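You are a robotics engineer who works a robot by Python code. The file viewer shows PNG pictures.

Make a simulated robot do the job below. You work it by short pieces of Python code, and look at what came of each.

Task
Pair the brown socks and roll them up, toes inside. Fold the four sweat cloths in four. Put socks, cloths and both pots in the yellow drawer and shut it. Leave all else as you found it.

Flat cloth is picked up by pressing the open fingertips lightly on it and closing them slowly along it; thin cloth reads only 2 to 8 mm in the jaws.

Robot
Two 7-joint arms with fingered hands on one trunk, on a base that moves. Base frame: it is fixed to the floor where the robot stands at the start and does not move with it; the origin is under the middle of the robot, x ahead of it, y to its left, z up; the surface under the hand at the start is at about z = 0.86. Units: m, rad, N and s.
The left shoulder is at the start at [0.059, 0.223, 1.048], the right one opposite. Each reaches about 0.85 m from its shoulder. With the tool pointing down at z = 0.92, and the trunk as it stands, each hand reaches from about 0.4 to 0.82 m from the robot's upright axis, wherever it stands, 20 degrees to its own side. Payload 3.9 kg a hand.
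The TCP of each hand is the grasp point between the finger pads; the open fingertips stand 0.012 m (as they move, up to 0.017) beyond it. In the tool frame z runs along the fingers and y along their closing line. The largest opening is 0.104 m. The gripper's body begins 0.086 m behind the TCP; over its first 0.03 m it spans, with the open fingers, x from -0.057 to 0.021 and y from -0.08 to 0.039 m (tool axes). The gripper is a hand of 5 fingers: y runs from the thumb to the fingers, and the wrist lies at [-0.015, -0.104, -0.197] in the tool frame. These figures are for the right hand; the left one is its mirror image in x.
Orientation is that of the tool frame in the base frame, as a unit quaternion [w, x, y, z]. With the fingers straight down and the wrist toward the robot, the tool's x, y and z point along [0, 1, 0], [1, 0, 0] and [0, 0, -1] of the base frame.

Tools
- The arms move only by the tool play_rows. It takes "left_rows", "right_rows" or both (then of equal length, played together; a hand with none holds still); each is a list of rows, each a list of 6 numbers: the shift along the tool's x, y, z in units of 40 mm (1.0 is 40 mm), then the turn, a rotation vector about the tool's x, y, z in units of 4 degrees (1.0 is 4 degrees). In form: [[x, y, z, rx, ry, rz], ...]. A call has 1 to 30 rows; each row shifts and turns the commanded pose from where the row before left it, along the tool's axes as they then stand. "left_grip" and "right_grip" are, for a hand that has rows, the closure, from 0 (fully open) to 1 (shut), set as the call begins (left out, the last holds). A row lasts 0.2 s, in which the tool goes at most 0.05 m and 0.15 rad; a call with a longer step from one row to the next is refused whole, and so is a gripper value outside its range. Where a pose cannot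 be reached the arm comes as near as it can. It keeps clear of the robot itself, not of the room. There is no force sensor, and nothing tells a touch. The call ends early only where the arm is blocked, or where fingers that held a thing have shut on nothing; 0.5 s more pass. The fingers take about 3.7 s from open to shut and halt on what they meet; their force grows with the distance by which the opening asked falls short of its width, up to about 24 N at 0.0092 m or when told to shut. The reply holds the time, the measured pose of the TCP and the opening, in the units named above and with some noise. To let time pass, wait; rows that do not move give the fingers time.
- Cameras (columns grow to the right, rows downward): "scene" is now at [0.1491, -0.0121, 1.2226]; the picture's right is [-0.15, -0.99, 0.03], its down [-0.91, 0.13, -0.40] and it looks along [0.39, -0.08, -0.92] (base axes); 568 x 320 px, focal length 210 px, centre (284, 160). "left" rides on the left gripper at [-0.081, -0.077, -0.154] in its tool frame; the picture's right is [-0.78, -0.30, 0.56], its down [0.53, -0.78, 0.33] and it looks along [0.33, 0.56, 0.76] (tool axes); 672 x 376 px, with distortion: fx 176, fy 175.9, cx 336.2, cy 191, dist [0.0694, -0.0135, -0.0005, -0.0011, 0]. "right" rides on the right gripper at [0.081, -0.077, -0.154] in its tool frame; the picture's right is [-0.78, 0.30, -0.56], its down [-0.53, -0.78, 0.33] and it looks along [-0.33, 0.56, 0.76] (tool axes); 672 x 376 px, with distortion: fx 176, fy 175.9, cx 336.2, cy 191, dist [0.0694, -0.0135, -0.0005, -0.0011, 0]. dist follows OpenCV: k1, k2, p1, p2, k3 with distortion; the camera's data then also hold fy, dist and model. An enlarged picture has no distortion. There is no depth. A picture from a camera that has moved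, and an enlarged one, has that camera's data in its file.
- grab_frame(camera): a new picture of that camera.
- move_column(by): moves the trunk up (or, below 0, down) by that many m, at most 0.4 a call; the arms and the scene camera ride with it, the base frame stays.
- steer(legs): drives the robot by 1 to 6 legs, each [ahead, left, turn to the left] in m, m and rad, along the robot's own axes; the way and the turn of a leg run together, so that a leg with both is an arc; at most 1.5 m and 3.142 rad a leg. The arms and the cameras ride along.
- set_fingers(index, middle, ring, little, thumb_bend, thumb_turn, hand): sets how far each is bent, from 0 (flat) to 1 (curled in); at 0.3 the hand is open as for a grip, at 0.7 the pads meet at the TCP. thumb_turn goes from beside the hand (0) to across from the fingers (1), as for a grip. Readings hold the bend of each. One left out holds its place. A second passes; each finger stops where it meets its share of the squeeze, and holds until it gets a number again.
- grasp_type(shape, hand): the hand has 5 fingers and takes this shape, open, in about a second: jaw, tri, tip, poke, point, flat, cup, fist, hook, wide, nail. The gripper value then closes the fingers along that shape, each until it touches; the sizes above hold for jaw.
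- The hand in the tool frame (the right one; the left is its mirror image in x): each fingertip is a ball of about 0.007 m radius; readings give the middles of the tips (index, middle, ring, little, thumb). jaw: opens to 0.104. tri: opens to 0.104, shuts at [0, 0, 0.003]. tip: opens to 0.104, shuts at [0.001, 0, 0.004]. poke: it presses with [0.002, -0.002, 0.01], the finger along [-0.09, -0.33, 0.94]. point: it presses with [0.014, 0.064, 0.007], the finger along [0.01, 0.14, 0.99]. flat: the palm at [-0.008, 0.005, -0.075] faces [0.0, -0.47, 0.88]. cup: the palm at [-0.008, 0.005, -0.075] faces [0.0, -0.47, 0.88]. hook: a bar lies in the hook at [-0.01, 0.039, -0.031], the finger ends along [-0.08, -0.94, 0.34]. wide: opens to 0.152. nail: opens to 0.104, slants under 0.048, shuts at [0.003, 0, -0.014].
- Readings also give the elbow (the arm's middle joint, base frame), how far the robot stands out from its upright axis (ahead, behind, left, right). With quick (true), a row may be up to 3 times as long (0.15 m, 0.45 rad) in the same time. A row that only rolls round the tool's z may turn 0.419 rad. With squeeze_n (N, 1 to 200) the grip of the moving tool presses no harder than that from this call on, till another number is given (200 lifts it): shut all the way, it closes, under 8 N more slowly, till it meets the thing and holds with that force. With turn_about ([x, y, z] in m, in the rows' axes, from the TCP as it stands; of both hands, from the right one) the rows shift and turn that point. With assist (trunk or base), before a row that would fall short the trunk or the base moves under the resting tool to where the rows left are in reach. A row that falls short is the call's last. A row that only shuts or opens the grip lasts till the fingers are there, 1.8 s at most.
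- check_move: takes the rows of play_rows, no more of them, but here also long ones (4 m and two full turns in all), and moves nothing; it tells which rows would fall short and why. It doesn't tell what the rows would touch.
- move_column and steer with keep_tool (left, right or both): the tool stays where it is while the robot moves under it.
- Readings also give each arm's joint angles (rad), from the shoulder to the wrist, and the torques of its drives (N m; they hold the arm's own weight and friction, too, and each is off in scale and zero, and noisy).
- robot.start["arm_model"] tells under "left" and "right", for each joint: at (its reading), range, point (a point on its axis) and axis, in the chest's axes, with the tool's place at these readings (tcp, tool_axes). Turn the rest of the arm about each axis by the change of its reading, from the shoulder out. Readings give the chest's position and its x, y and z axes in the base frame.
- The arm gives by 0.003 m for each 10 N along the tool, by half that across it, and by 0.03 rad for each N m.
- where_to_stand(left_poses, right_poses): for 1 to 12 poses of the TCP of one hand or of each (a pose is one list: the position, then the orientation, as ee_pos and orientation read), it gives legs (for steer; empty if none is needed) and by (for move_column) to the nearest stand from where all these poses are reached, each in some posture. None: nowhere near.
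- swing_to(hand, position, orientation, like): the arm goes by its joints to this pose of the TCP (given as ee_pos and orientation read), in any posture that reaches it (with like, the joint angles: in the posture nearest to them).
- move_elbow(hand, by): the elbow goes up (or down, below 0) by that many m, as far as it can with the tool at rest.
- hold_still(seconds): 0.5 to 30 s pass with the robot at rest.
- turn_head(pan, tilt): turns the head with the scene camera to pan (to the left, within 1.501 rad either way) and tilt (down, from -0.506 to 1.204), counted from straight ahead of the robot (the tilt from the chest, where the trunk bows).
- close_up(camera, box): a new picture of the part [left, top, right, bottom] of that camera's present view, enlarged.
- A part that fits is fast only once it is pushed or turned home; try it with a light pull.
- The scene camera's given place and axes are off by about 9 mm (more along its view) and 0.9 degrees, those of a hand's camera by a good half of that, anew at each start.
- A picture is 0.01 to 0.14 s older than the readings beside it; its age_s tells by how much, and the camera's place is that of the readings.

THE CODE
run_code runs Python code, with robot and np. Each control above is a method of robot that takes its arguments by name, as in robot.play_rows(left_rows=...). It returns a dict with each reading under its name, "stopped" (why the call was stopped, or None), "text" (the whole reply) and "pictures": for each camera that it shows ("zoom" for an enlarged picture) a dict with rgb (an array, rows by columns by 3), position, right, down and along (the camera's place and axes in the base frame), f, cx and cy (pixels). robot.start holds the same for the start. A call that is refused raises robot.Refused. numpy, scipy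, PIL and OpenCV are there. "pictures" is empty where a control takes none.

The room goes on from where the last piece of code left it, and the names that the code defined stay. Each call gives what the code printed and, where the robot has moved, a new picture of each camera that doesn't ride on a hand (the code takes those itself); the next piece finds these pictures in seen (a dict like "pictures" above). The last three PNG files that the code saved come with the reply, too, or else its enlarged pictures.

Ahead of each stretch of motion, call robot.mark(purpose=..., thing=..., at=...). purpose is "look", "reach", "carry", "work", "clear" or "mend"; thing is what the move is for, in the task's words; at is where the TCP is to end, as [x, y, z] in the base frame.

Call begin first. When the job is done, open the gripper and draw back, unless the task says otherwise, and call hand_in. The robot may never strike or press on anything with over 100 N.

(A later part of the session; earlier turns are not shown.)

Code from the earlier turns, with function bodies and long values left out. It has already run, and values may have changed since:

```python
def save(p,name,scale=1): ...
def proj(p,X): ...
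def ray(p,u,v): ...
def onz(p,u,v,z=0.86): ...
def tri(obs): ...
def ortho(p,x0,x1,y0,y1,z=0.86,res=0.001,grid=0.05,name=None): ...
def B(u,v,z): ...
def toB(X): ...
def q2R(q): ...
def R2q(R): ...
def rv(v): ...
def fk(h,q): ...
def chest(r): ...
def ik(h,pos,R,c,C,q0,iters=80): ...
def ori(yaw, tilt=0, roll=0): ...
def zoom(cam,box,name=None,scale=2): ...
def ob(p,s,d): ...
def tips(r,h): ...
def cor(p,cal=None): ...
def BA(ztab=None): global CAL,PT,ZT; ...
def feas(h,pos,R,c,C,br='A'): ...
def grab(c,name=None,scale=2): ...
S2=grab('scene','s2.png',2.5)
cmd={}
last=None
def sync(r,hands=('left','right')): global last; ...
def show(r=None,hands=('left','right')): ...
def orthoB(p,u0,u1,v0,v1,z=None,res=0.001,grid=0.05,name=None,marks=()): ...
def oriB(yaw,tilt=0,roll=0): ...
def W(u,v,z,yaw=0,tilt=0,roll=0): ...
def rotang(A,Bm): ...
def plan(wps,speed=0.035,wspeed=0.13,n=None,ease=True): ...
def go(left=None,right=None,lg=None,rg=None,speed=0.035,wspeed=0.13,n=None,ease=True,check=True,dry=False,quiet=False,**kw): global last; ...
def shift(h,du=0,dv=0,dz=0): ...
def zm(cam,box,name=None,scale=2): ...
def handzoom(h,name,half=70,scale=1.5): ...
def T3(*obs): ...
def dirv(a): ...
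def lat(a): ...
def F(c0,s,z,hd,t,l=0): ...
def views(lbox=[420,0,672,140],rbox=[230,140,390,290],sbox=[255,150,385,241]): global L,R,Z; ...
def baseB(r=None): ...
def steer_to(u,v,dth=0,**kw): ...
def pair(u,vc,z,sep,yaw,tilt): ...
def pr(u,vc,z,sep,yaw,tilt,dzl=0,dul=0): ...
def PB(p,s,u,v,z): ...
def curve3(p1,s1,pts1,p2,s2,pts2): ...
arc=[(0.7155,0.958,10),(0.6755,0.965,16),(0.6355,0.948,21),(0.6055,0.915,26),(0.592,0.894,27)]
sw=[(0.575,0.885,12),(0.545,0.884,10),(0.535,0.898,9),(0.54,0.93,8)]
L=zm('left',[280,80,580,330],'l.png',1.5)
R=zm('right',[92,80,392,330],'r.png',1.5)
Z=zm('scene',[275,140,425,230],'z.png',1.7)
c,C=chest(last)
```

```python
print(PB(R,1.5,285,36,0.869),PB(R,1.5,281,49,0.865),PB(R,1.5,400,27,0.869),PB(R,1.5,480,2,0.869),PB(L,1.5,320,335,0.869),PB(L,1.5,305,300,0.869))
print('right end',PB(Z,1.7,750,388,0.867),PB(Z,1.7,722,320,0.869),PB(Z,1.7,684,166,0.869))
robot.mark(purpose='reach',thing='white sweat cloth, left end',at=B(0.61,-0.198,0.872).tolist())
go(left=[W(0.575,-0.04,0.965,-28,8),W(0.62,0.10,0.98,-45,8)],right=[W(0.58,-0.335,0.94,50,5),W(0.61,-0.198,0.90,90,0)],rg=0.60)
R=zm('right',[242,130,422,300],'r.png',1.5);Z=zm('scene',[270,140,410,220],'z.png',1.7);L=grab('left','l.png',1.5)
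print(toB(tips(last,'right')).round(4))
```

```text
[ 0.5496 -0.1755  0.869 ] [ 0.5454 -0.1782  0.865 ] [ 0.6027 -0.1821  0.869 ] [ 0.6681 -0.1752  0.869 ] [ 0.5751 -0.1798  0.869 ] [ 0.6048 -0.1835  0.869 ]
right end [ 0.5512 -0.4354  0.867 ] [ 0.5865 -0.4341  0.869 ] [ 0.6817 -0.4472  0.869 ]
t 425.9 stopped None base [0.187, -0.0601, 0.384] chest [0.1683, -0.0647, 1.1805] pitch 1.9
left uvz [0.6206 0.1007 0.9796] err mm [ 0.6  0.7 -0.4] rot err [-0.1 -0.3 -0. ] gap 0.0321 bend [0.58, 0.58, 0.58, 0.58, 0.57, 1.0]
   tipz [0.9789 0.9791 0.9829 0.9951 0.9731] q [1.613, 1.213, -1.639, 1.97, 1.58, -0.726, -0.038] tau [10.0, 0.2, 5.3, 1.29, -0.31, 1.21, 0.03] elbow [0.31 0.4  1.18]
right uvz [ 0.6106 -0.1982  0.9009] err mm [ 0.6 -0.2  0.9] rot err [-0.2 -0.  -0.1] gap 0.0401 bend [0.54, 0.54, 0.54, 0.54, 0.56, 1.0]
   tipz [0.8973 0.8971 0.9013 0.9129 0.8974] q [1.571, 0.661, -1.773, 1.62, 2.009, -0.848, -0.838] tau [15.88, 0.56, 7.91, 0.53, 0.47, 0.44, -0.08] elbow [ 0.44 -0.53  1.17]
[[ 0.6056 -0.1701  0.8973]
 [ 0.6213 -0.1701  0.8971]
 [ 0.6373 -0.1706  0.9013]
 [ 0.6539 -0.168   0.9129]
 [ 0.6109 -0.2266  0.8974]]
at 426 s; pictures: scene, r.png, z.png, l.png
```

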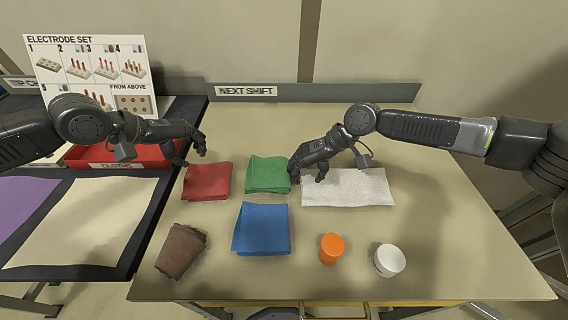

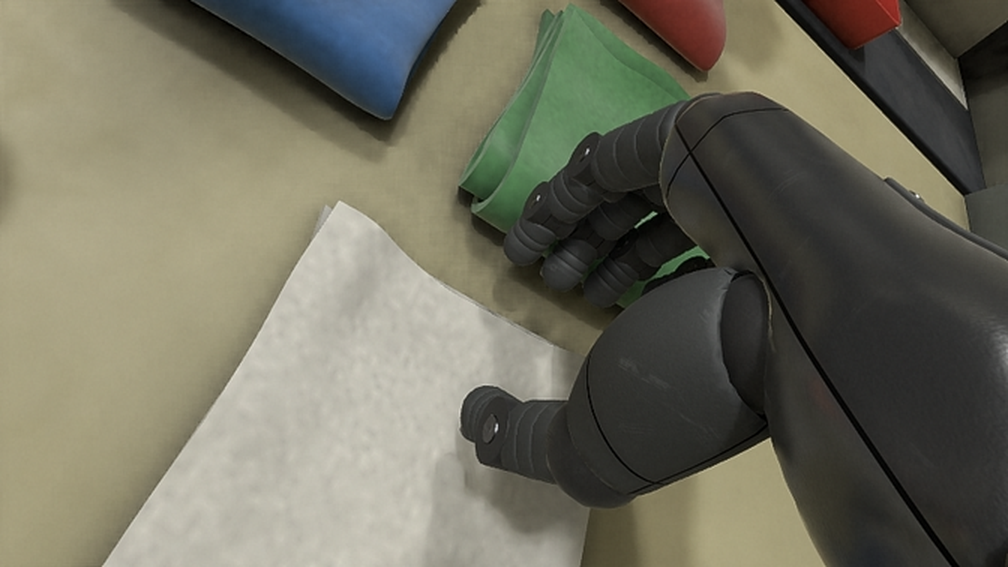

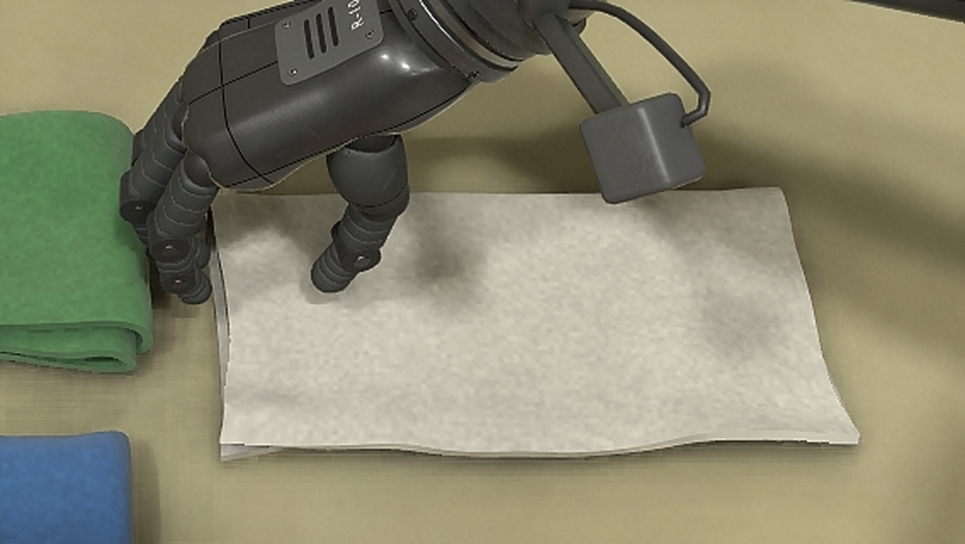

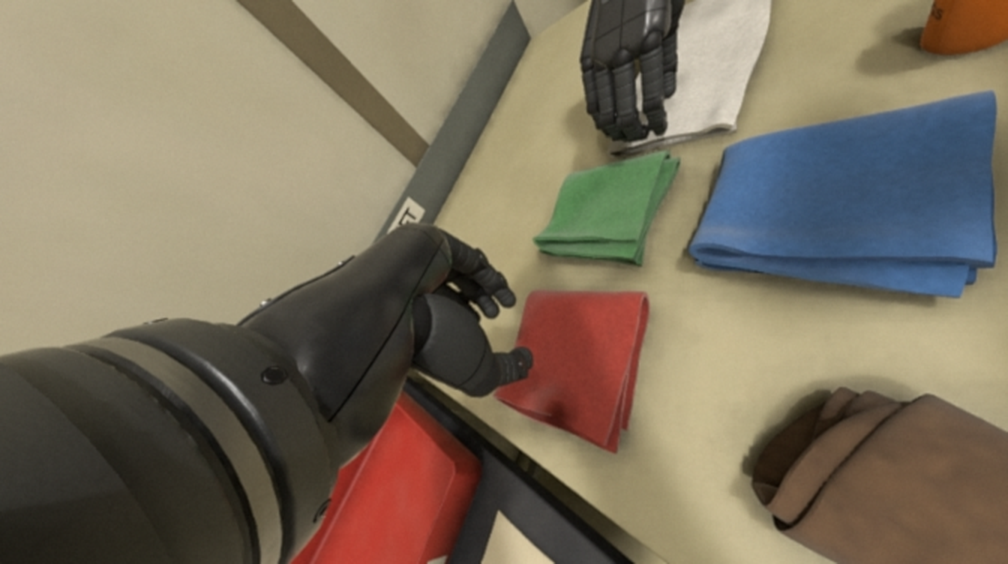

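```python
print(PB(R,1.5,480,305,0.867),PB(R,1.5,555,345,0.867),PB(R,1.5,475,210,0.868))
go(right=W(0.609,-0.1985,0.8722,91,-2.5),n=4,ease=True)
robot.mark(purpose='work',thing='white sweat cloth, second fold',at=B(0.612,-0.40,0.897).tolist())
go(right=W(0.609,-0.2105,0.8722,91,-2.5),rg=1.0,n=7,ease=False,squeeze_n=12,quiet=True)
go(right=[W(0.609,-0.218,0.90,91,2),W(0.6095,-0.245,0.937,90.5,6)],speed=0.025)
R=zm('right',[242,130,422,300],'r.png',1.5);Z=zm('scene',[275,125,415,215],'z.png',1.7)
```

```text
[ 0.6114 -0.1823  0.867 ] [ 0.6474 -0.1806  0.867 ] [ 0.5949 -0.1492  0.868 ]
t 427.1 stopped None base [0.187, -0.0601, 0.384] chest [0.1678, -0.0647, 1.1801] pitch 1.9
right uvz [ 0.6095 -0.1988  0.8746] err mm [ 0.5 -0.3  2.4] rot err [-0.  -0.2  0.2] gap 0.0406 bend [0.54, 0.54, 0.54, 0.54, 0.56, 1.0]
   tipz [0.8697 0.8695 0.8738 0.8852 0.873 ] q [1.562, 0.623, -1.827, 1.592, 1.979, -0.827, -0.843] tau [14.88, -0.28, 5.91, 0.27, 0.2, 0.19, -0.09] elbow [ 0.45 -0.52  1.16]
t 430.9 stopped None base [0.187, -0.0601, 0.384] chest [0.1684, -0.065, 1.1798] pitch 1.9
right uvz [ 0.61   -0.2457  0.9368] err mm [ 0.5 -0.7 -0.2] rot err [-0.2 -0.1  0.1] gap 0.0 bend [0.69, 0.7, 0.71, 0.72, 0.66, 1.0]
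   tipz [0.9321 0.9327 0.936  0.9487 0.9324] q [1.567, 0.824, -1.689, 1.642, 2.159, -0.929, -1.016] tau [15.62, -0.28, 7.87, 0.13, 0.52, 0.39, 0.03] elbow [ 0.4  -0.58  1.17]
at 431 s; pictures: scene, r.png, z.png
```

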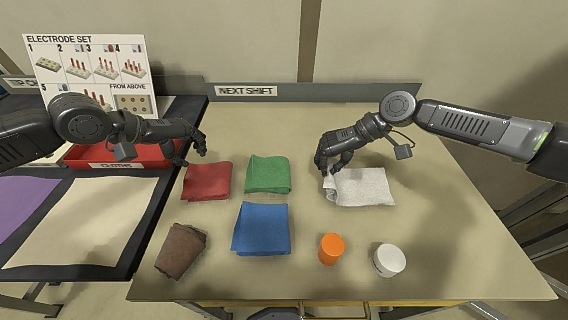

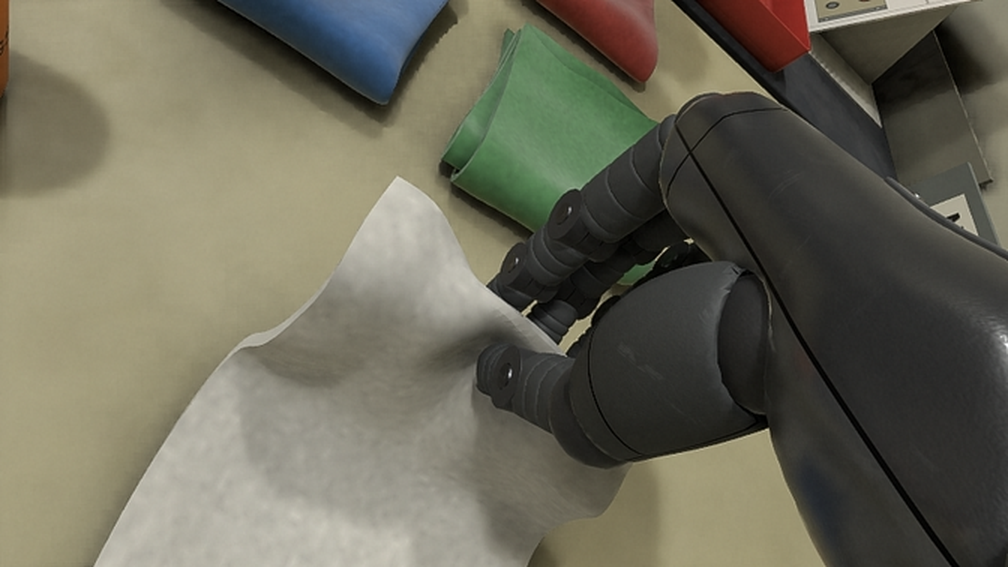

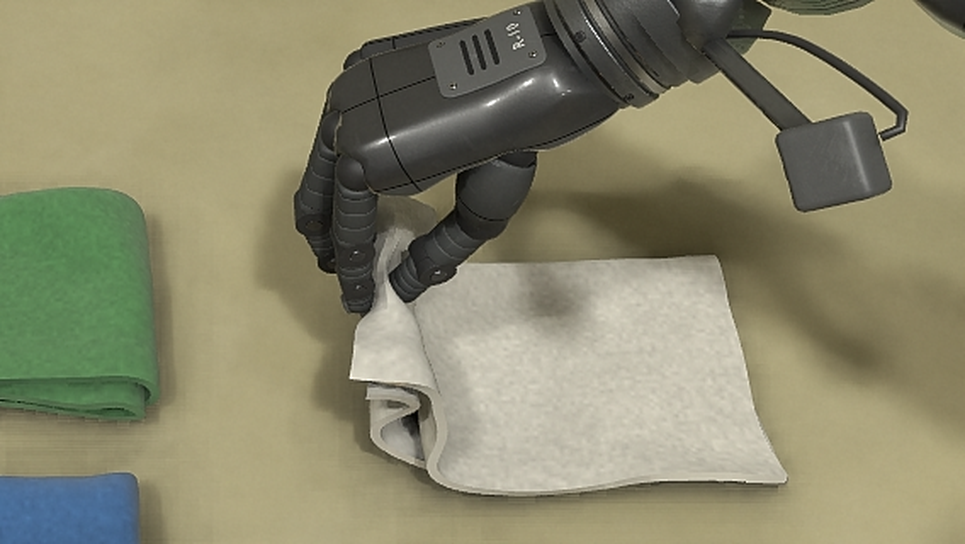

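```python
go(right=[W(0.610,-0.285,0.957,90,12),W(0.611,-0.325,0.958,90,18),W(0.612,-0.362,0.94,90,23),W(0.612,-0.386,0.912,90,26),W(0.612,-0.399,0.898,90,26)],speed=0.025)
R=zm('right',[202,130,422,330],'r.png',1.5);Z=zm('scene',[320,145,420,215],'z.png',1.7)
```

```text
t 433.4 stopped None base [0.187, -0.0601, 0.384] chest [0.1682, -0.0659, 1.1801] pitch 1.9
right uvz [ 0.6116 -0.3998  0.8982] err mm [-0.4 -0.8  0.2] rot err [ 0.2 -0.4  0.1] gap 0.0 bend [0.68, 0.7, 0.72, 0.72, 0.66, 1.0]
   tipz [0.896  0.8955 0.8976 0.9096 0.8896] q [1.222, 1.047, -1.459, 1.262, 2.606, -1.257, -1.724] tau [13.64, 4.03, 6.68, 0.66, 0.66, -0.26, -0.05] elbow [ 0.34 -0.62  1.11]
at 433 s; pictures: scene, r.png, z.png
```

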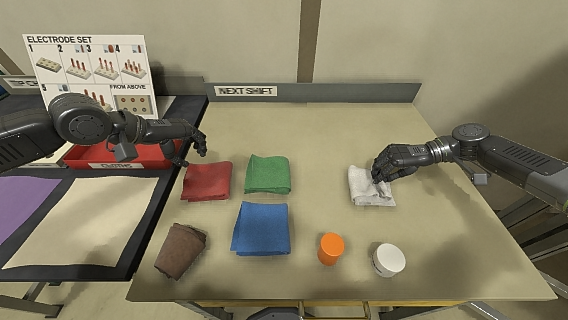

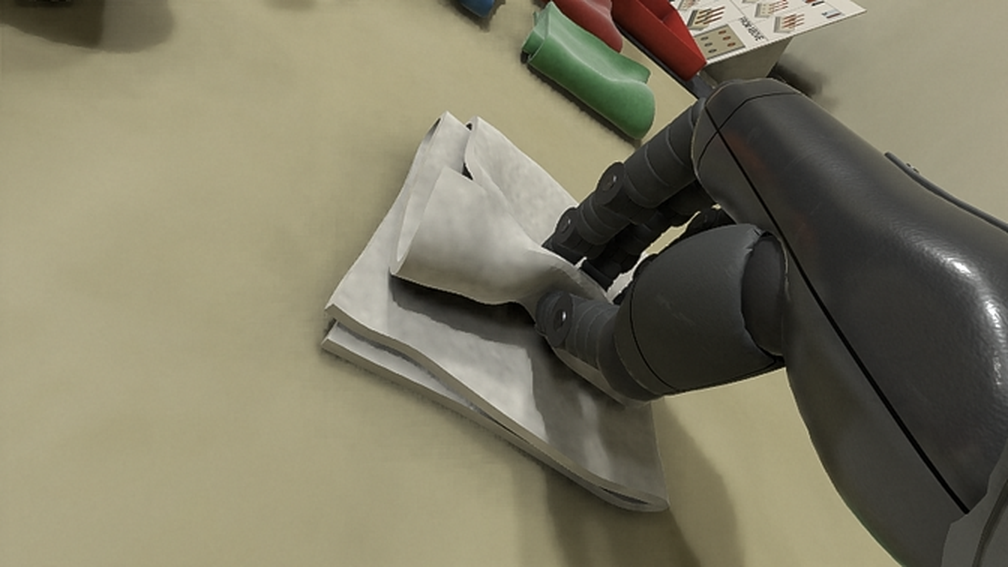

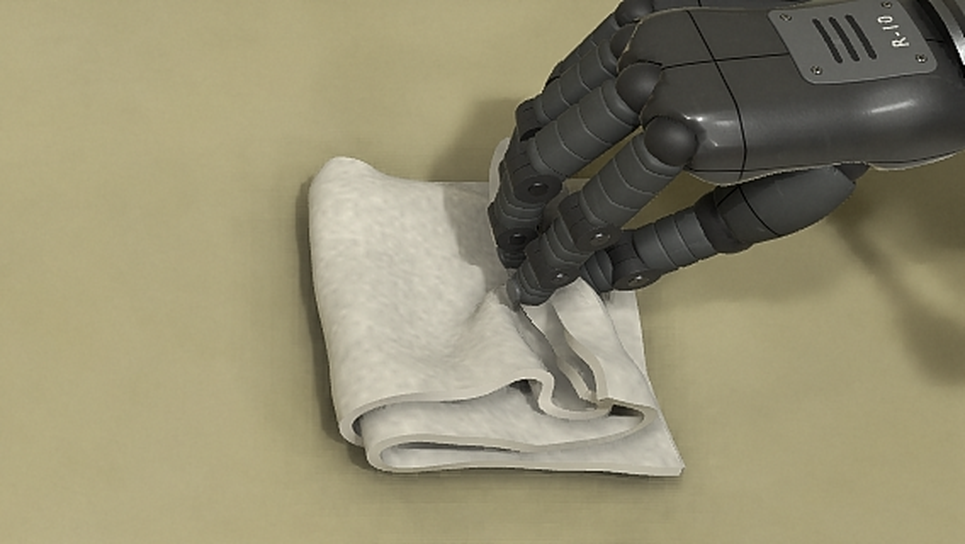

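```python
go(right=W(0.611,-0.401,0.896,90,10),rg=0.6,n=5,ease=False)
R=zm('right',[202,130,422,330],'r.png',1.5);Z=zm('scene',[320,145,420,215],'z.png',1.7);print(toB(tips(last,'right')).round(4))
```

```text
t 434.8 stopped None base [0.187, -0.0601, 0.384] chest [0.1684, -0.0657, 1.1801] pitch 1.9
right uvz [ 0.6116 -0.4019  0.8963] err mm [ 0.6 -0.9  0.3] rot err [ 0.  -0.3  0.1] gap 0.0428 bend [0.54, 0.54, 0.54, 0.54, 0.53, 1.0]
   tipz [0.8977 0.8977 0.901  0.9138 0.8887] q [1.356, 1.059, -1.538, 1.415, 2.313, -1.166, -1.477] tau [13.79, 2.59, 7.2, 1.09, 0.67, 0.13, 0.03] elbow [ 0.34 -0.62  1.14]
[[ 0.6054 -0.3732  0.8977]
 [ 0.622  -0.3738  0.8977]
 [ 0.6401 -0.3751  0.901 ]
 [ 0.6544 -0.375   0.9138]
 [ 0.6115 -0.4292  0.8887]]
at 435 s; pictures: scene, r.png, z.png
```

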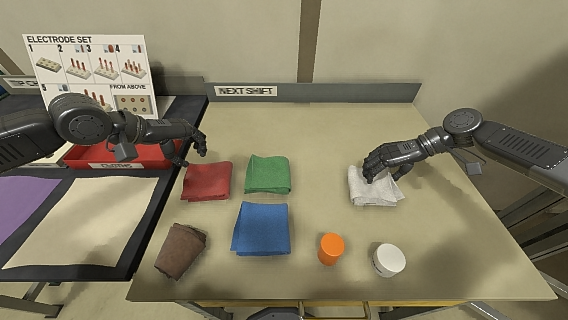

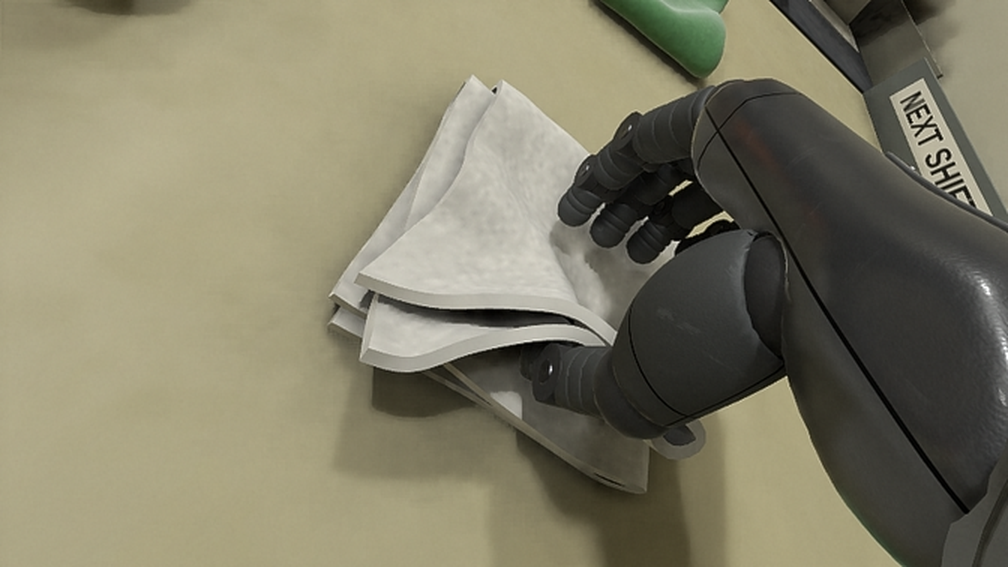

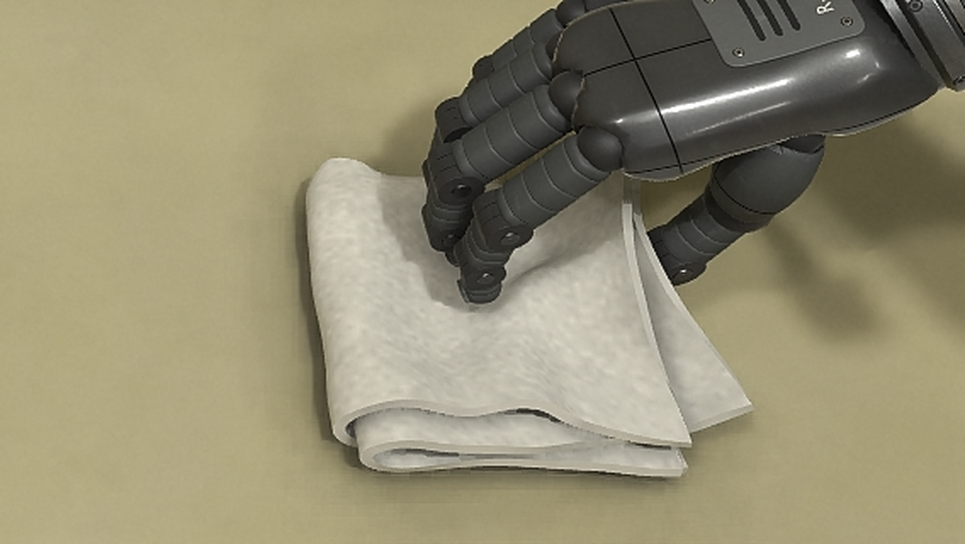

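```python
go(right=[W(0.611,-0.413,0.892,90,6),W(0.611,-0.442,0.891,90,4),W(0.611,-0.452,0.906,88,3),W(0.60,-0.45,0.95,72,3)],speed=0.015)
R=zm('right',[202,100,422,300],'r.png',1.5);Z=zm('scene',[320,145,420,215],'z.png',1.7)
```

```text
t 437.2 stopped None base [0.187, -0.0601, 0.384] chest [0.1682, -0.0661, 1.1801] pitch 1.9
right uvz [ 0.5996 -0.4513  0.95  ] err mm [-0.4 -1.3  0. ] rot err [0.1 0.  0.1] gap 0.0428 bend [0.54, 0.54, 0.54, 0.54, 0.53, 1.0]
   tipz [0.9478 0.9478 0.9512 0.9638 0.9458] q [1.473, 1.251, -1.515, 1.62, 2.121, -1.098, -1.059] tau [12.14, 1.93, 8.15, 0.88, 0.68, 0.23, -0.07] elbow [ 0.29 -0.65  1.16]
at 437 s; pictures: scene, r.png, z.png
```

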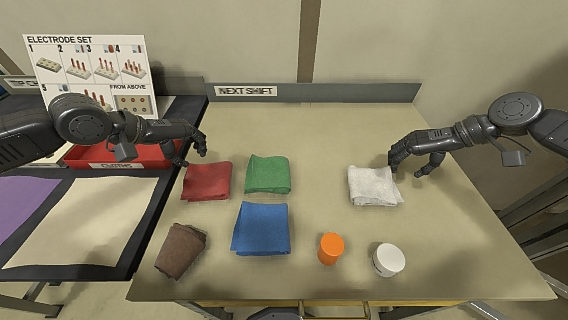

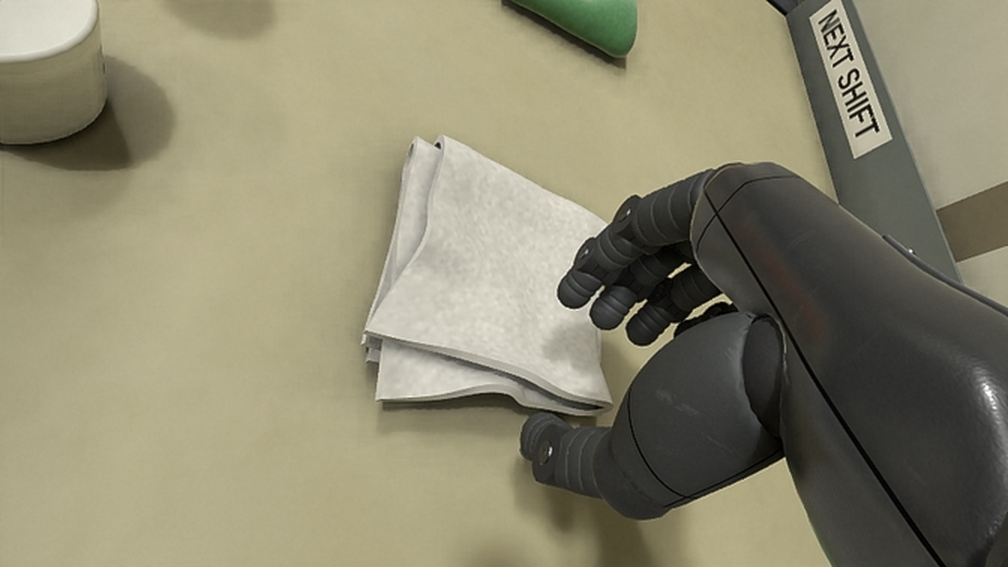

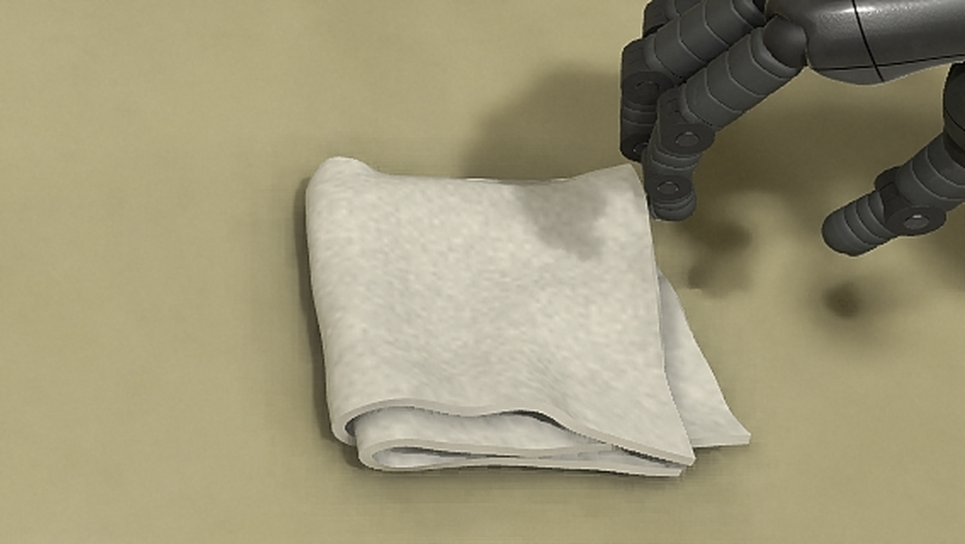

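```python
print('inner',PB(Z,1.7,750,438,0.871),'outer',PB(Z,1.7,695,459,0.874),'lower',PB(Z,1.7,682,473,0.864),'spine',PB(Z,1.7,335,425,0.872),PB(Z,1.7,307,190,0.875))
ps0=grab('scene'); Zall=zm('scene',[140,140,440,310],'zall.png',1.7)
robot.mark(purpose='look',thing='floor behind the robot, before backing up for the yellow drawer',at=cmd['right'][0].tolist())
r=robot.turn_head(pan=-1.5,tilt=1.1); last=r
pb=grab('scene','s.png',2)
print(toB(pb['position']),toB(pb['along']))
```

```text
inner [ 0.5582 -0.4632  0.871 ] outer [ 0.548  -0.4387  0.874 ] lower [ 0.5483 -0.4382  0.864 ] spine [ 0.5631 -0.3168  0.872 ] [ 0.6693 -0.3285  0.875 ]
[ 0.1616402  -0.19384379  1.3589    ] [-0.00207361 -0.45288889 -0.8916    ]
at 439 s; pictures: scene, zall.png, s.png
```

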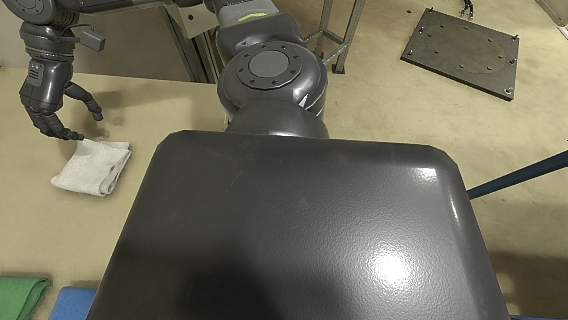

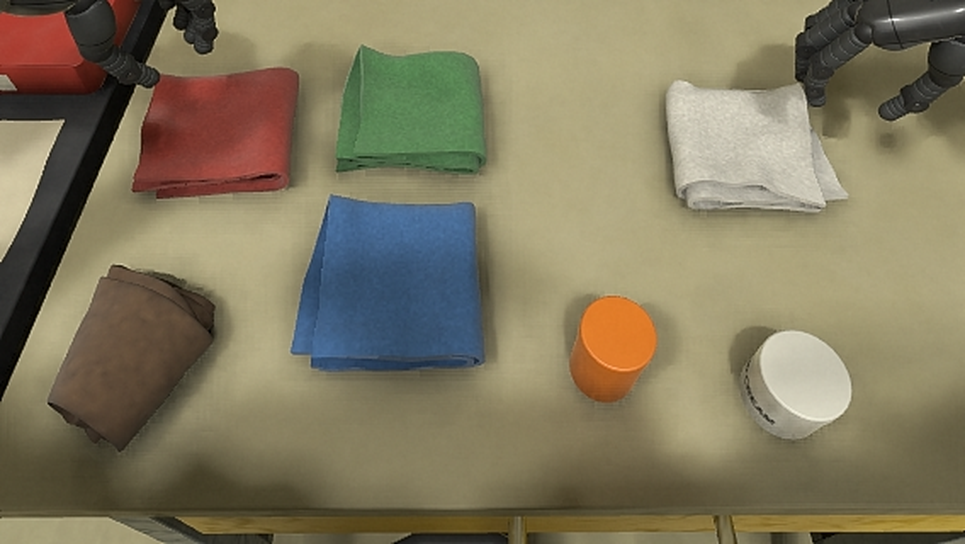

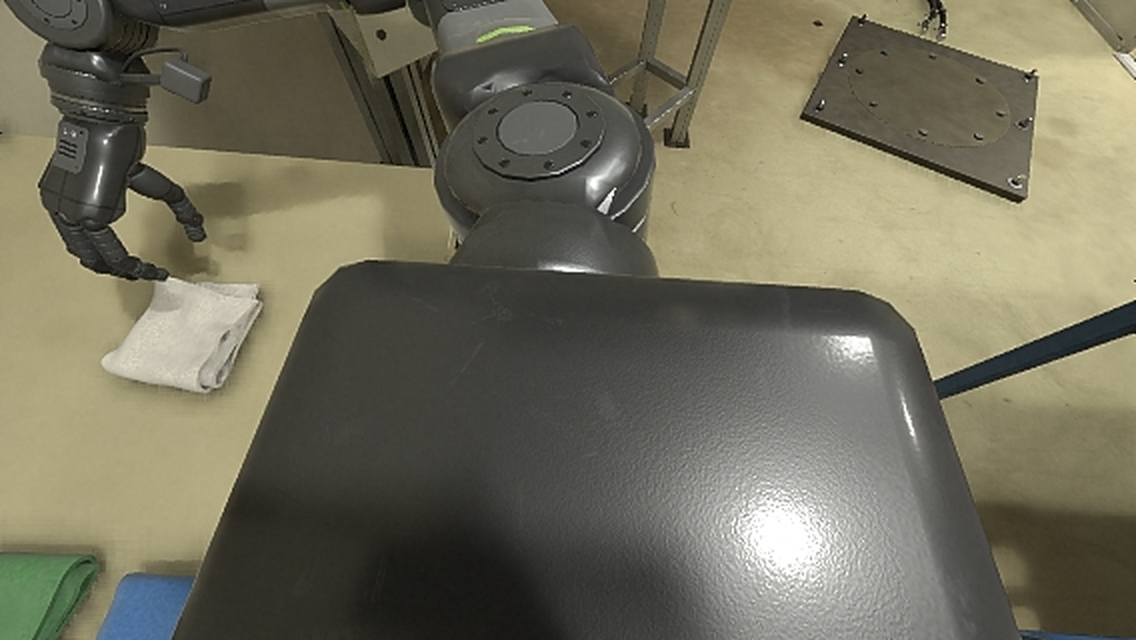

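```python
for x,y in [(940,390),(1136,315),(1030,633),(1130,636)]:
    print((x,y),[PB(pb,2,x,y,z)[:2] for z in [0,0.3,0.6,0.9]])
Zb=zm('scene',[440,130,568,320],'z.png',1.7)
pics={k:v for k,v in globals().items() if isinstance(v,dict) and 'rgb' in v and 'along' in v}
for k,v in pics.items(): print(k,v.get('cam'),toB(np.array(v['position'])).round(2),toB(np.array(v['along'])).round(2),v['rgb'].shape)
```

```text
(940, 390) [array([-1.1556, -0.7357]), array([-0.8632, -0.6162]), array([-0.5707, -0.4966]), array([-0.2782, -0.377 ])]
(1136, 315) [array([-2.0537, -1.1111]), array([-1.5614, -0.9081]), array([-1.0692, -0.705 ]), array([-0.577 , -0.5019])]
(1030, 633) [array([-1.1666, -0.0513]), array([-0.8717, -0.0839]), array([-0.5768, -0.1166]), array([-0.2818, -0.1493])]
(1130, 636) [array([-1.4469, -0.0615]), array([-1.0896, -0.0919]), array([-0.7324, -0.1223]), array([-0.3751, -0.1527])]
S1 scene [ 0.17 -0.07  1.26] [ 0.69 -0.28 -0.66] (320, 568, 3)
Z1 scene [ 0.17 -0.07  1.26] [ 0.69 -0.28 -0.66] (320, 568, 3)
Z2 scene [ 0.25 -0.13  1.38] [ 0.67 -0.   -0.74] (320, 568, 3)
S0 scene [ 0.13 -0.07  1.22] [ 0.33 -0.23 -0.92] (320, 568, 3)
L0 left [ 0.48 -0.07  1.09] [ 0.64  0.1  -0.76] (376, 672, 3)
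R0 right [ 0.27 -0.29  1.09] [ 0.39 -0.52 -0.76] (376, 672, 3)
R right [ 0.5  -0.51  1.1 ] [ 0.5   0.46 -0.73] (378, 672, 3)
Za scene [ 0.17 -0.07  1.26] [ 0.69 -0.28 -0.66] (320, 568, 3)
Zb scene [ 0.16 -0.19  1.36] [-0.   -0.45 -0.89] (320, 568, 3)
Zc left [ 0.48 -0.07  1.09] [ 0.64  0.1  -0.76] (378, 672, 3)
S2 scene [ 0.09 -0.12  1.26] [ 0.08 -0.73 -0.68] (320, 568, 3)
S3 scene [0.13 0.   1.38] [ 0.67 -0.   -0.74] (320, 568, 3)
L4 left [0.68 0.02 1.05] [ 0.56  0.34 -0.76] (376, 672, 3)
R4 right [ 0.5  -0.12  1.05] [ 0.65  0.06 -0.76] (376, 672, 3)
S4 scene [0.13 0.   1.38] [ 0.67 -0.   -0.74] (320, 568, 3)
Z4 scene [0.13 0.   1.38] [ 0.67 -0.   -0.74] (320, 568, 3)
Z scene [ 0.25 -0.13  1.38] [ 0.67 -0.   -0.74] (320, 568, 3)
L left [0.49 0.11 1.12] [ 0.7  -0.23 -0.68] (376, 672, 3)
Lz left [ 0.44 -0.04  1.11] [ 0.81 -0.02 -0.59] (378, 672, 3)
Rz right [ 0.62 -0.03  1.08] [ 0.86 -0.13 -0.49] (378, 672, 3)
Lz2 left [0.46 0.06 1.23] [ 0.95  0.11 -0.3 ] (378, 672, 3)
Z0 scene [ 0.2  -0.12  1.38] [ 0.67 -0.   -0.74] (320, 568, 3)
Zb1 scene [ 0.2  -0.12  1.38] [ 0.67 -0.   -0.74] (320, 568, 3)
Rb1 right [ 0.44 -0.36  1.13] [ 0.8   0.05 -0.6 ] (378, 672, 3)
Lb1 left [0.54 0.25 1.08] [ 0.33 -0.73 -0.59] (378, 672, 3)
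L0_ left [ 0.49 -0.04  1.13] [ 0.75 -0.1  -0.65] (378, 672, 3)
ps scene [ 0.25 -0.12  1.38] [ 0.67 -0.   -0.74] (320, 568, 3)
L2 left [0.58 0.06 1.02] [ 0.31 -0.8  -0.52] (378, 672, 3)
Zw scene [ 0.25 -0.13  1.38] [ 0.67 -0.   -0.74] (320, 568, 3)
ps0 scene [ 0.25 -0.13  1.38] [ 0.67 -0.   -0.74] (320, 568, 3)
Zall scene [ 0.25 -0.13  1.38] [ 0.67 -0.   -0.74] (320, 568, 3)
pb scene [ 0.16 -0.19  1.36] [-0.   -0.45 -0.89] (320, 568, 3)
at 439 s; pictures: z.png
```

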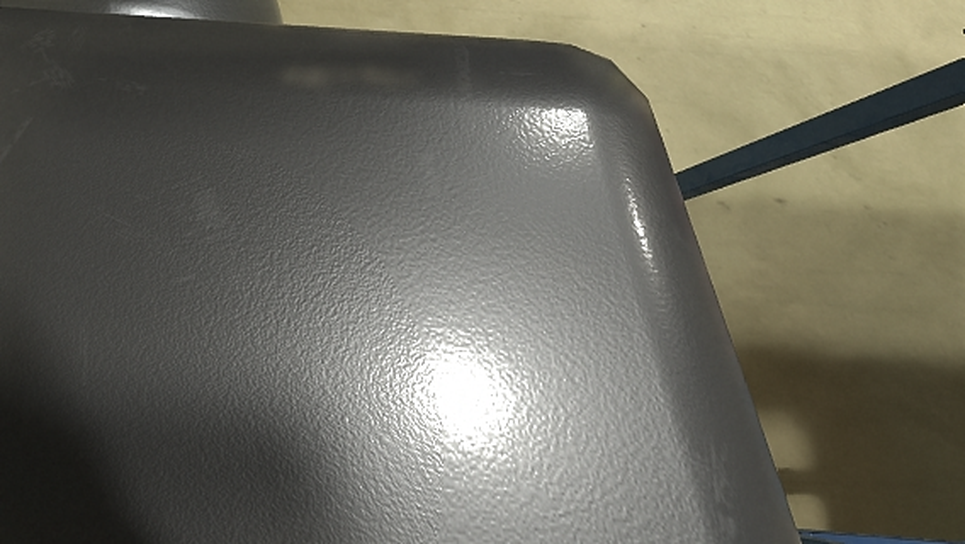

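```python
save(S2,'s2.png',2); Zc2=zm('scene',[500,290,568,320],'z.png',1.5)
```

```text
at 439 s; pictures: s2.png, z.png
```

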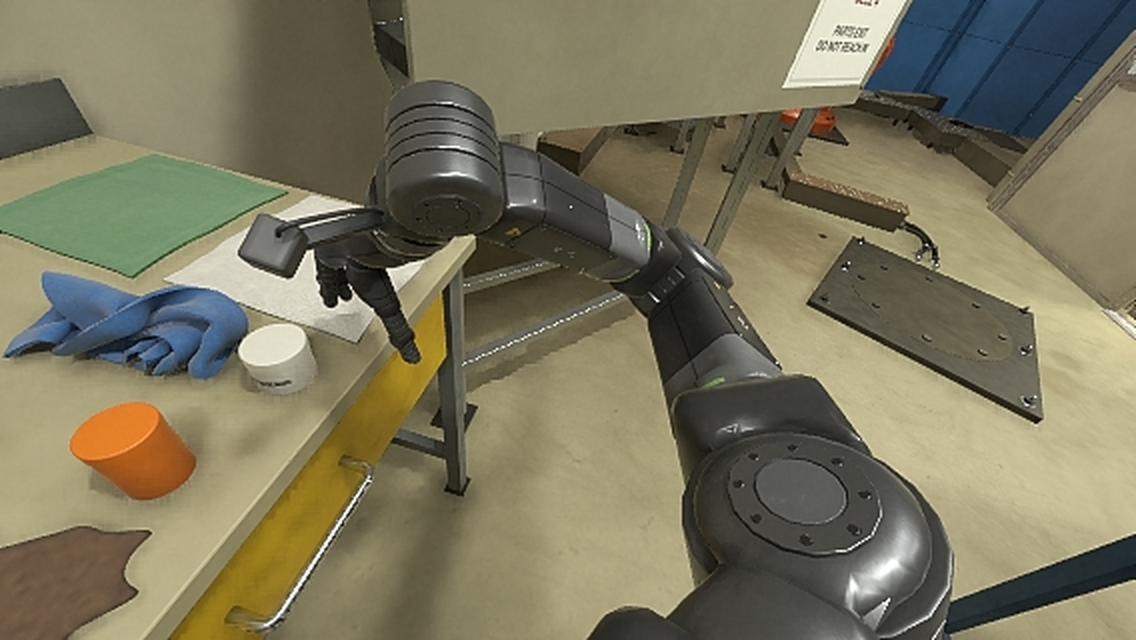

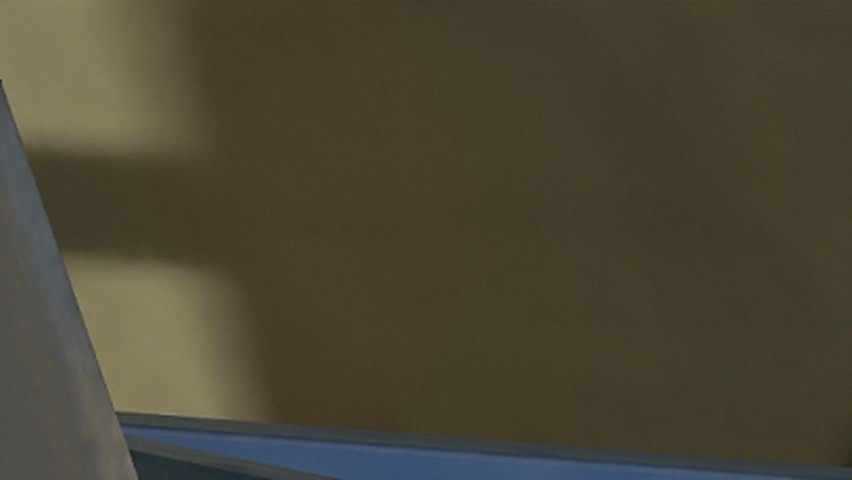

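```python
def bearing(p,s,x,y):
    a=PB(p,s,x,y,0.0)[:2]; o=toB(cor(p)['position'])[:2]; d=(a-o)/np.linalg.norm(a-o); return o,d
for q1,q2 in [((1000,603),(1000,367)),((1125,561),(1125,319))]:
    o1,d1=bearing(S2,2,*q1); o2,d2=bearing(pb,2,*q2)
    t=np.linalg.solve(np.c_[d1,-d2],o2-o1); print(o1+t[0]*d1,np.degrees(np.arctan2(d1[1],d1[0])),np.degrees(np.arctan2(d2[1],d2[0])))
r=robot.turn_head(pan=1.5,tilt=1.2); last=r
pb2=grab('scene','s.png',2)
```

```text
[-0.8766907  -0.62329595] -153.13107596560957 -157.6864523030818
[-0.89015283 -0.63130754] -153.07584631979512 -157.57035138409788
at 442 s; pictures: scene, s.png
```

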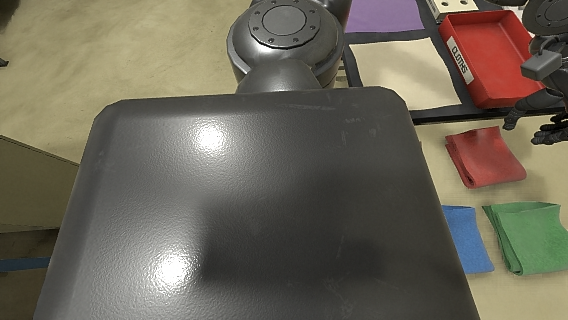

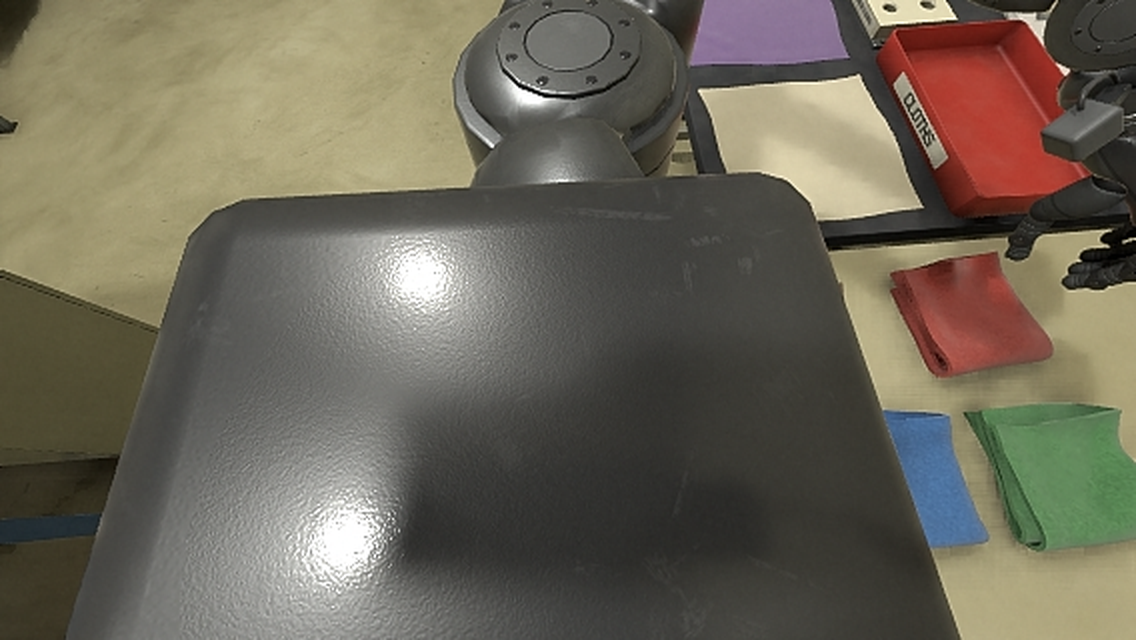

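```python
Zl=zm('scene',[0,110,110,320],'z.png',1.7)
for x,y in [(0,272),(158,330),(0,467),(118,458),(0,520),(100,516),(0,543),(95,535)]:
    o,d=bearing(pb2,2,x,y); print((x,y),o.round(3),np.degrees(np.arctan2(d[1],d[0])).round(1),PB(pb2,2,x,y,0.0)[:2])
for x,y in [(120,412),(850,467),(130,445),(340,478)]:
    o,d=bearing(Zc2,1.5,x,y); print((x,y),o.round(3),np.degrees(np.arctan2(d[1],d[0])).round(1),PB(Zc2,1.5,x,y,0.0)[:2])
```

```text
(0, 272) [ 0.164 -0.062] 156.8 [-1.9636  0.8499]
(158, 330) [ 0.164 -0.062] 156.8 [-1.279   0.5564]
(0, 467) [ 0.164 -0.062] 174.1 [-1.6554  0.128 ]
(118, 458) [ 0.164 -0.062] 172.6 [-1.2819  0.1264]
(0, 520) [ 0.164 -0.062] 178.9 [-1.5887 -0.0281]
(100, 516) [ 0.164 -0.062] 179.1 [-1.2826 -0.0394]
(0, 543) [ 0.164 -0.062] -179.0 [-1.5616 -0.0916]
(95, 535) [ 0.164 -0.062] -178.8 [-1.2801 -0.0907]
(120, 412) [ 0.159 -0.198] 173.9 [-1.1391 -0.0591]
(850, 467) [ 0.159 -0.198] 175.1 [-1.46  -0.059]
(130, 445) [ 0.159 -0.198] 173.4 [-1.1384 -0.0473]
(340, 478) [ 0.159 -0.198] 173.5 [-1.2273 -0.0411]
at 442 s; pictures: z.png
```

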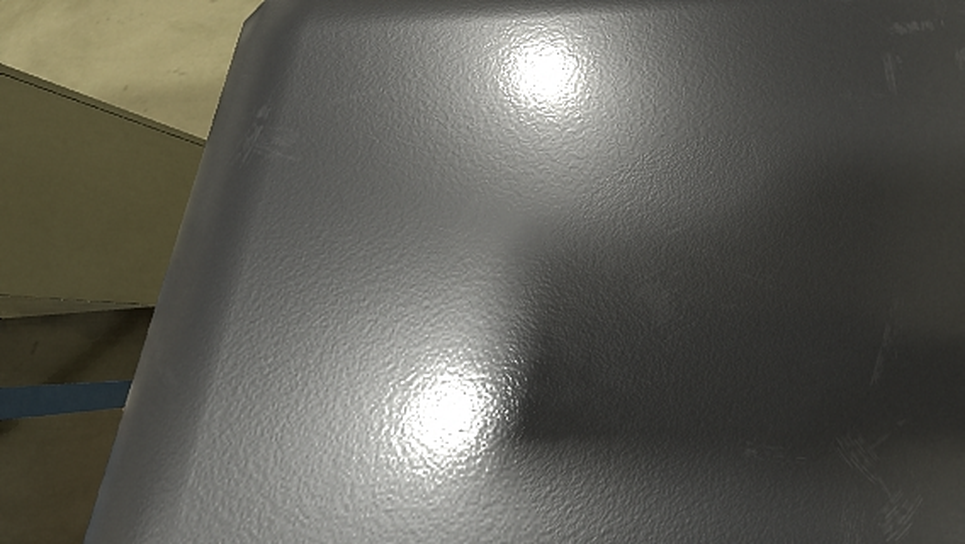

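```python
r=robot.turn_head(pan=0,tilt=1.0); last=r
def HK(u,v,z,tilt,yaw=0,h='right'):
    R_=oriB(yaw,tilt); o=np.array([-0.01 if h=='right' else 0.01,0.039,-0.031]); return (B(u,v,z)-R_@o,R_)
def P7(w): return [float(x) for x in np.r_[w[0],R2q(w[1])]]
c0,C0=chest(last); b0,_=baseB()
for bu,bv in [(-0.06,-0.125),(-0.06,-0.05),(-0.15,-0.10),(-0.22,-0.125)]:
    c=c0+B(bu-b0[0],bv-b0[1],0)
    for tilt in [45,60]:
        q=np.array([0.6,0.7,-1.2,1.8,-0.5,-0.8,1.0])
        for u in [0.309,0.18,0.05]:
            w=HK(u,-0.253,0.742,tilt); q,e,pts=ik('right',w[0],w[1],c,C0,q,100)
            print((bu,bv),tilt,u,round(e,3),q.round(2),toB(np.array(pts)).round(2)[[3,5]].tolist())
print(robot.where_to_stand(right_poses=[P7(HK(u,-0.253,0.742,55)) for u in [0.309,0.18,0.05]])['text'][:400])
print(robot.where_to_stand(right_poses=[P7(HK(u,-0.253,0.742,55)) for u in [0.309,0.18,0.05]]+[P7(W(0.58,-0.37,0.875)),P7(W(0.22,-0.4,0.72))],left_poses=[P7(W(0.62,-0.085,0.875)),P7(W(0.6,0.09,0.875)),P7(W(0.22,-0.1,0.72))])['text'][:400])
ps=grab('scene','s.png',2)
```

```text
(-0.06, -0.125) 45 0.309 0.0 [ 0.01  0.53 -1.11  1.68 -1.4  -1.07  1.93] [[-0.04, -0.5, 0.89], [0.09, -0.26, 0.76]]
(-0.06, -0.125) 45 0.18 0.0 [-0.23  0.59 -1.22  1.77 -1.62 -1.27  1.99] [[-0.11, -0.51, 0.9], [-0.04, -0.26, 0.76]]
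(-0.06, -0.125) 45 0.05 0.0 [-0.43  0.59 -1.33  1.69 -1.84 -1.49  2.08] [[-0.17, -0.51, 0.92], [-0.17, -0.26, 0.76]]
(-0.06, -0.125) 60 0.309 0.0 [ 0.05  0.45 -1.15  1.41 -1.74 -1.21  2.23] [[-0.03, -0.47, 0.88], [0.09, -0.26, 0.7]]
(-0.06, -0.125) 60 0.18 0.0 [-0.18  0.5  -1.23  1.51 -1.88 -1.42  2.21] [[-0.1, -0.49, 0.89], [-0.04, -0.26, 0.7]]
(-0.06, -0.125) 60 0.05 0.0 [-0.37  0.49 -1.33  1.43 -2.03 -1.65  2.24] [[-0.16, -0.48, 0.9], [-0.17, -0.26, 0.7]]
(-0.06, -0.05) 45 0.309 0.0 [-0.04  0.71 -1.04  1.72 -1.42 -1.01  2.07] [[-0.05, -0.47, 0.92], [0.09, -0.26, 0.76]]
(-0.06, -0.05) 45 0.18 0.0 [-0.28  0.78 -1.14  1.81 -1.63 -1.24  2.14] [[-0.11, -0.49, 0.94], [-0.04, -0.26, 0.76]]
(-0.06, -0.05) 45 0.05 0.0 [-0.5   0.76 -1.24  1.73 -1.84 -1.48  2.23] [[-0.16, -0.48, 0.96], [-0.17, -0.26, 0.76]]
(-0.06, -0.05) 60 0.309 0.0 [ 0.01  0.61 -1.09  1.45 -1.75 -1.19  2.36] [[-0.04, -0.44, 0.9], [0.09, -0.26, 0.7]]
(-0.06, -0.05) 60 0.18 0.0 [-0.22  0.67 -1.16  1.55 -1.88 -1.41  2.34] [[-0.1, -0.46, 0.92], [-0.04, -0.26, 0.7]]
(-0.06, -0.05) 60 0.05 0.0 [-0.43  0.65 -1.24  1.47 -2.02 -1.66  2.37] [[-0.16, -0.45, 0.93], [-0.17, -0.26, 0.7]]
(-0.15, -0.1) 45 0.309 0.0 [ 0.15  0.51 -1.01  1.54 -1.31 -0.89  1.95] [[-0.09, -0.47, 0.89], [0.09, -0.26, 0.76]]
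(-0.15, -0.1) 45 0.18 0.0 [-0.1   0.61 -1.08  1.75 -1.48 -1.09  1.98] [[-0.16, -0.49, 0.9], [-0.04, -0.26, 0.76]]
(-0.15, -0.1) 45 0.05 0.0 [-0.34  0.65 -1.19  1.78 -1.71 -1.3   2.07] [[-0.22, -0.51, 0.92], [-0.17, -0.26, 0.76]]
(-0.15, -0.1) 60 0.309 0.0 [ 0.2   0.42 -1.07  1.26 -1.71 -1.06  2.33] [[-0.07, -0.44, 0.88], [0.09, -0.26, 0.7]]
(-0.15, -0.1) 60 0.18 0.0 [-0.05  0.52 -1.12  1.48 -1.8  -1.25  2.26] [[-0.15, -0.47, 0.89], [-0.04, -0.26, 0.7]]
(-0.15, -0.1) 60 0.05 0.0 [-0.27  0.56 -1.21  1.52 -1.94 -1.47  2.26] [[-0.21, -0.48, 0.9], [-0.17, -0.26, 0.7]]
(-0.22, -0.125) 45 0.309 0.0 [ 0.3   0.37 -0.98  1.33 -1.28 -0.8   1.94] [[-0.11, -0.45, 0.88], [0.09, -0.26, 0.76]]
(-0.22, -0.125) 45 0.18 0.0 [ 0.03  0.49 -1.04  1.64 -1.39 -0.98  1.91] [[-0.19, -0.49, 0.88], [-0.04, -0.26, 0.76]]
(-0.22, -0.125) 45 0.05 0.0 [-0.21  0.57 -1.13  1.76 -1.59 -1.18  1.97] [[-0.27, -0.51, 0.9], [-0.17, -0.26, 0.76]]
(-0.22, -0.125) 60 0.309 0.0 [ 0.36  0.27 -1.07  1.02 -1.71 -0.99  2.39] [[-0.09, -0.42, 0.88], [0.09, -0.26, 0.7]]
(-0.22, -0.125) 60 0.18 0.0 [ 0.08  0.41 -1.09  1.37 -1.74 -1.15  2.25] [[-0.18, -0.46, 0.87], [-0.04, -0.26, 0.7]]
(-0.22, -0.125) 60 0.05 0.0 [-0.15  0.49 -1.17  1.5  -1.87 -1.34  2.21] [[-0.25, -0.48, 0.88], [-0.17, -0.26, 0.7]]
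legs: [[0.0, 0.075, 0.0]]
by: -0.1
legs: [[-0.075, 0.15, 0.0], [0.0, 0.0, -0.262]]
by: 0.0
at 444 s; pictures: scene, s.png
```

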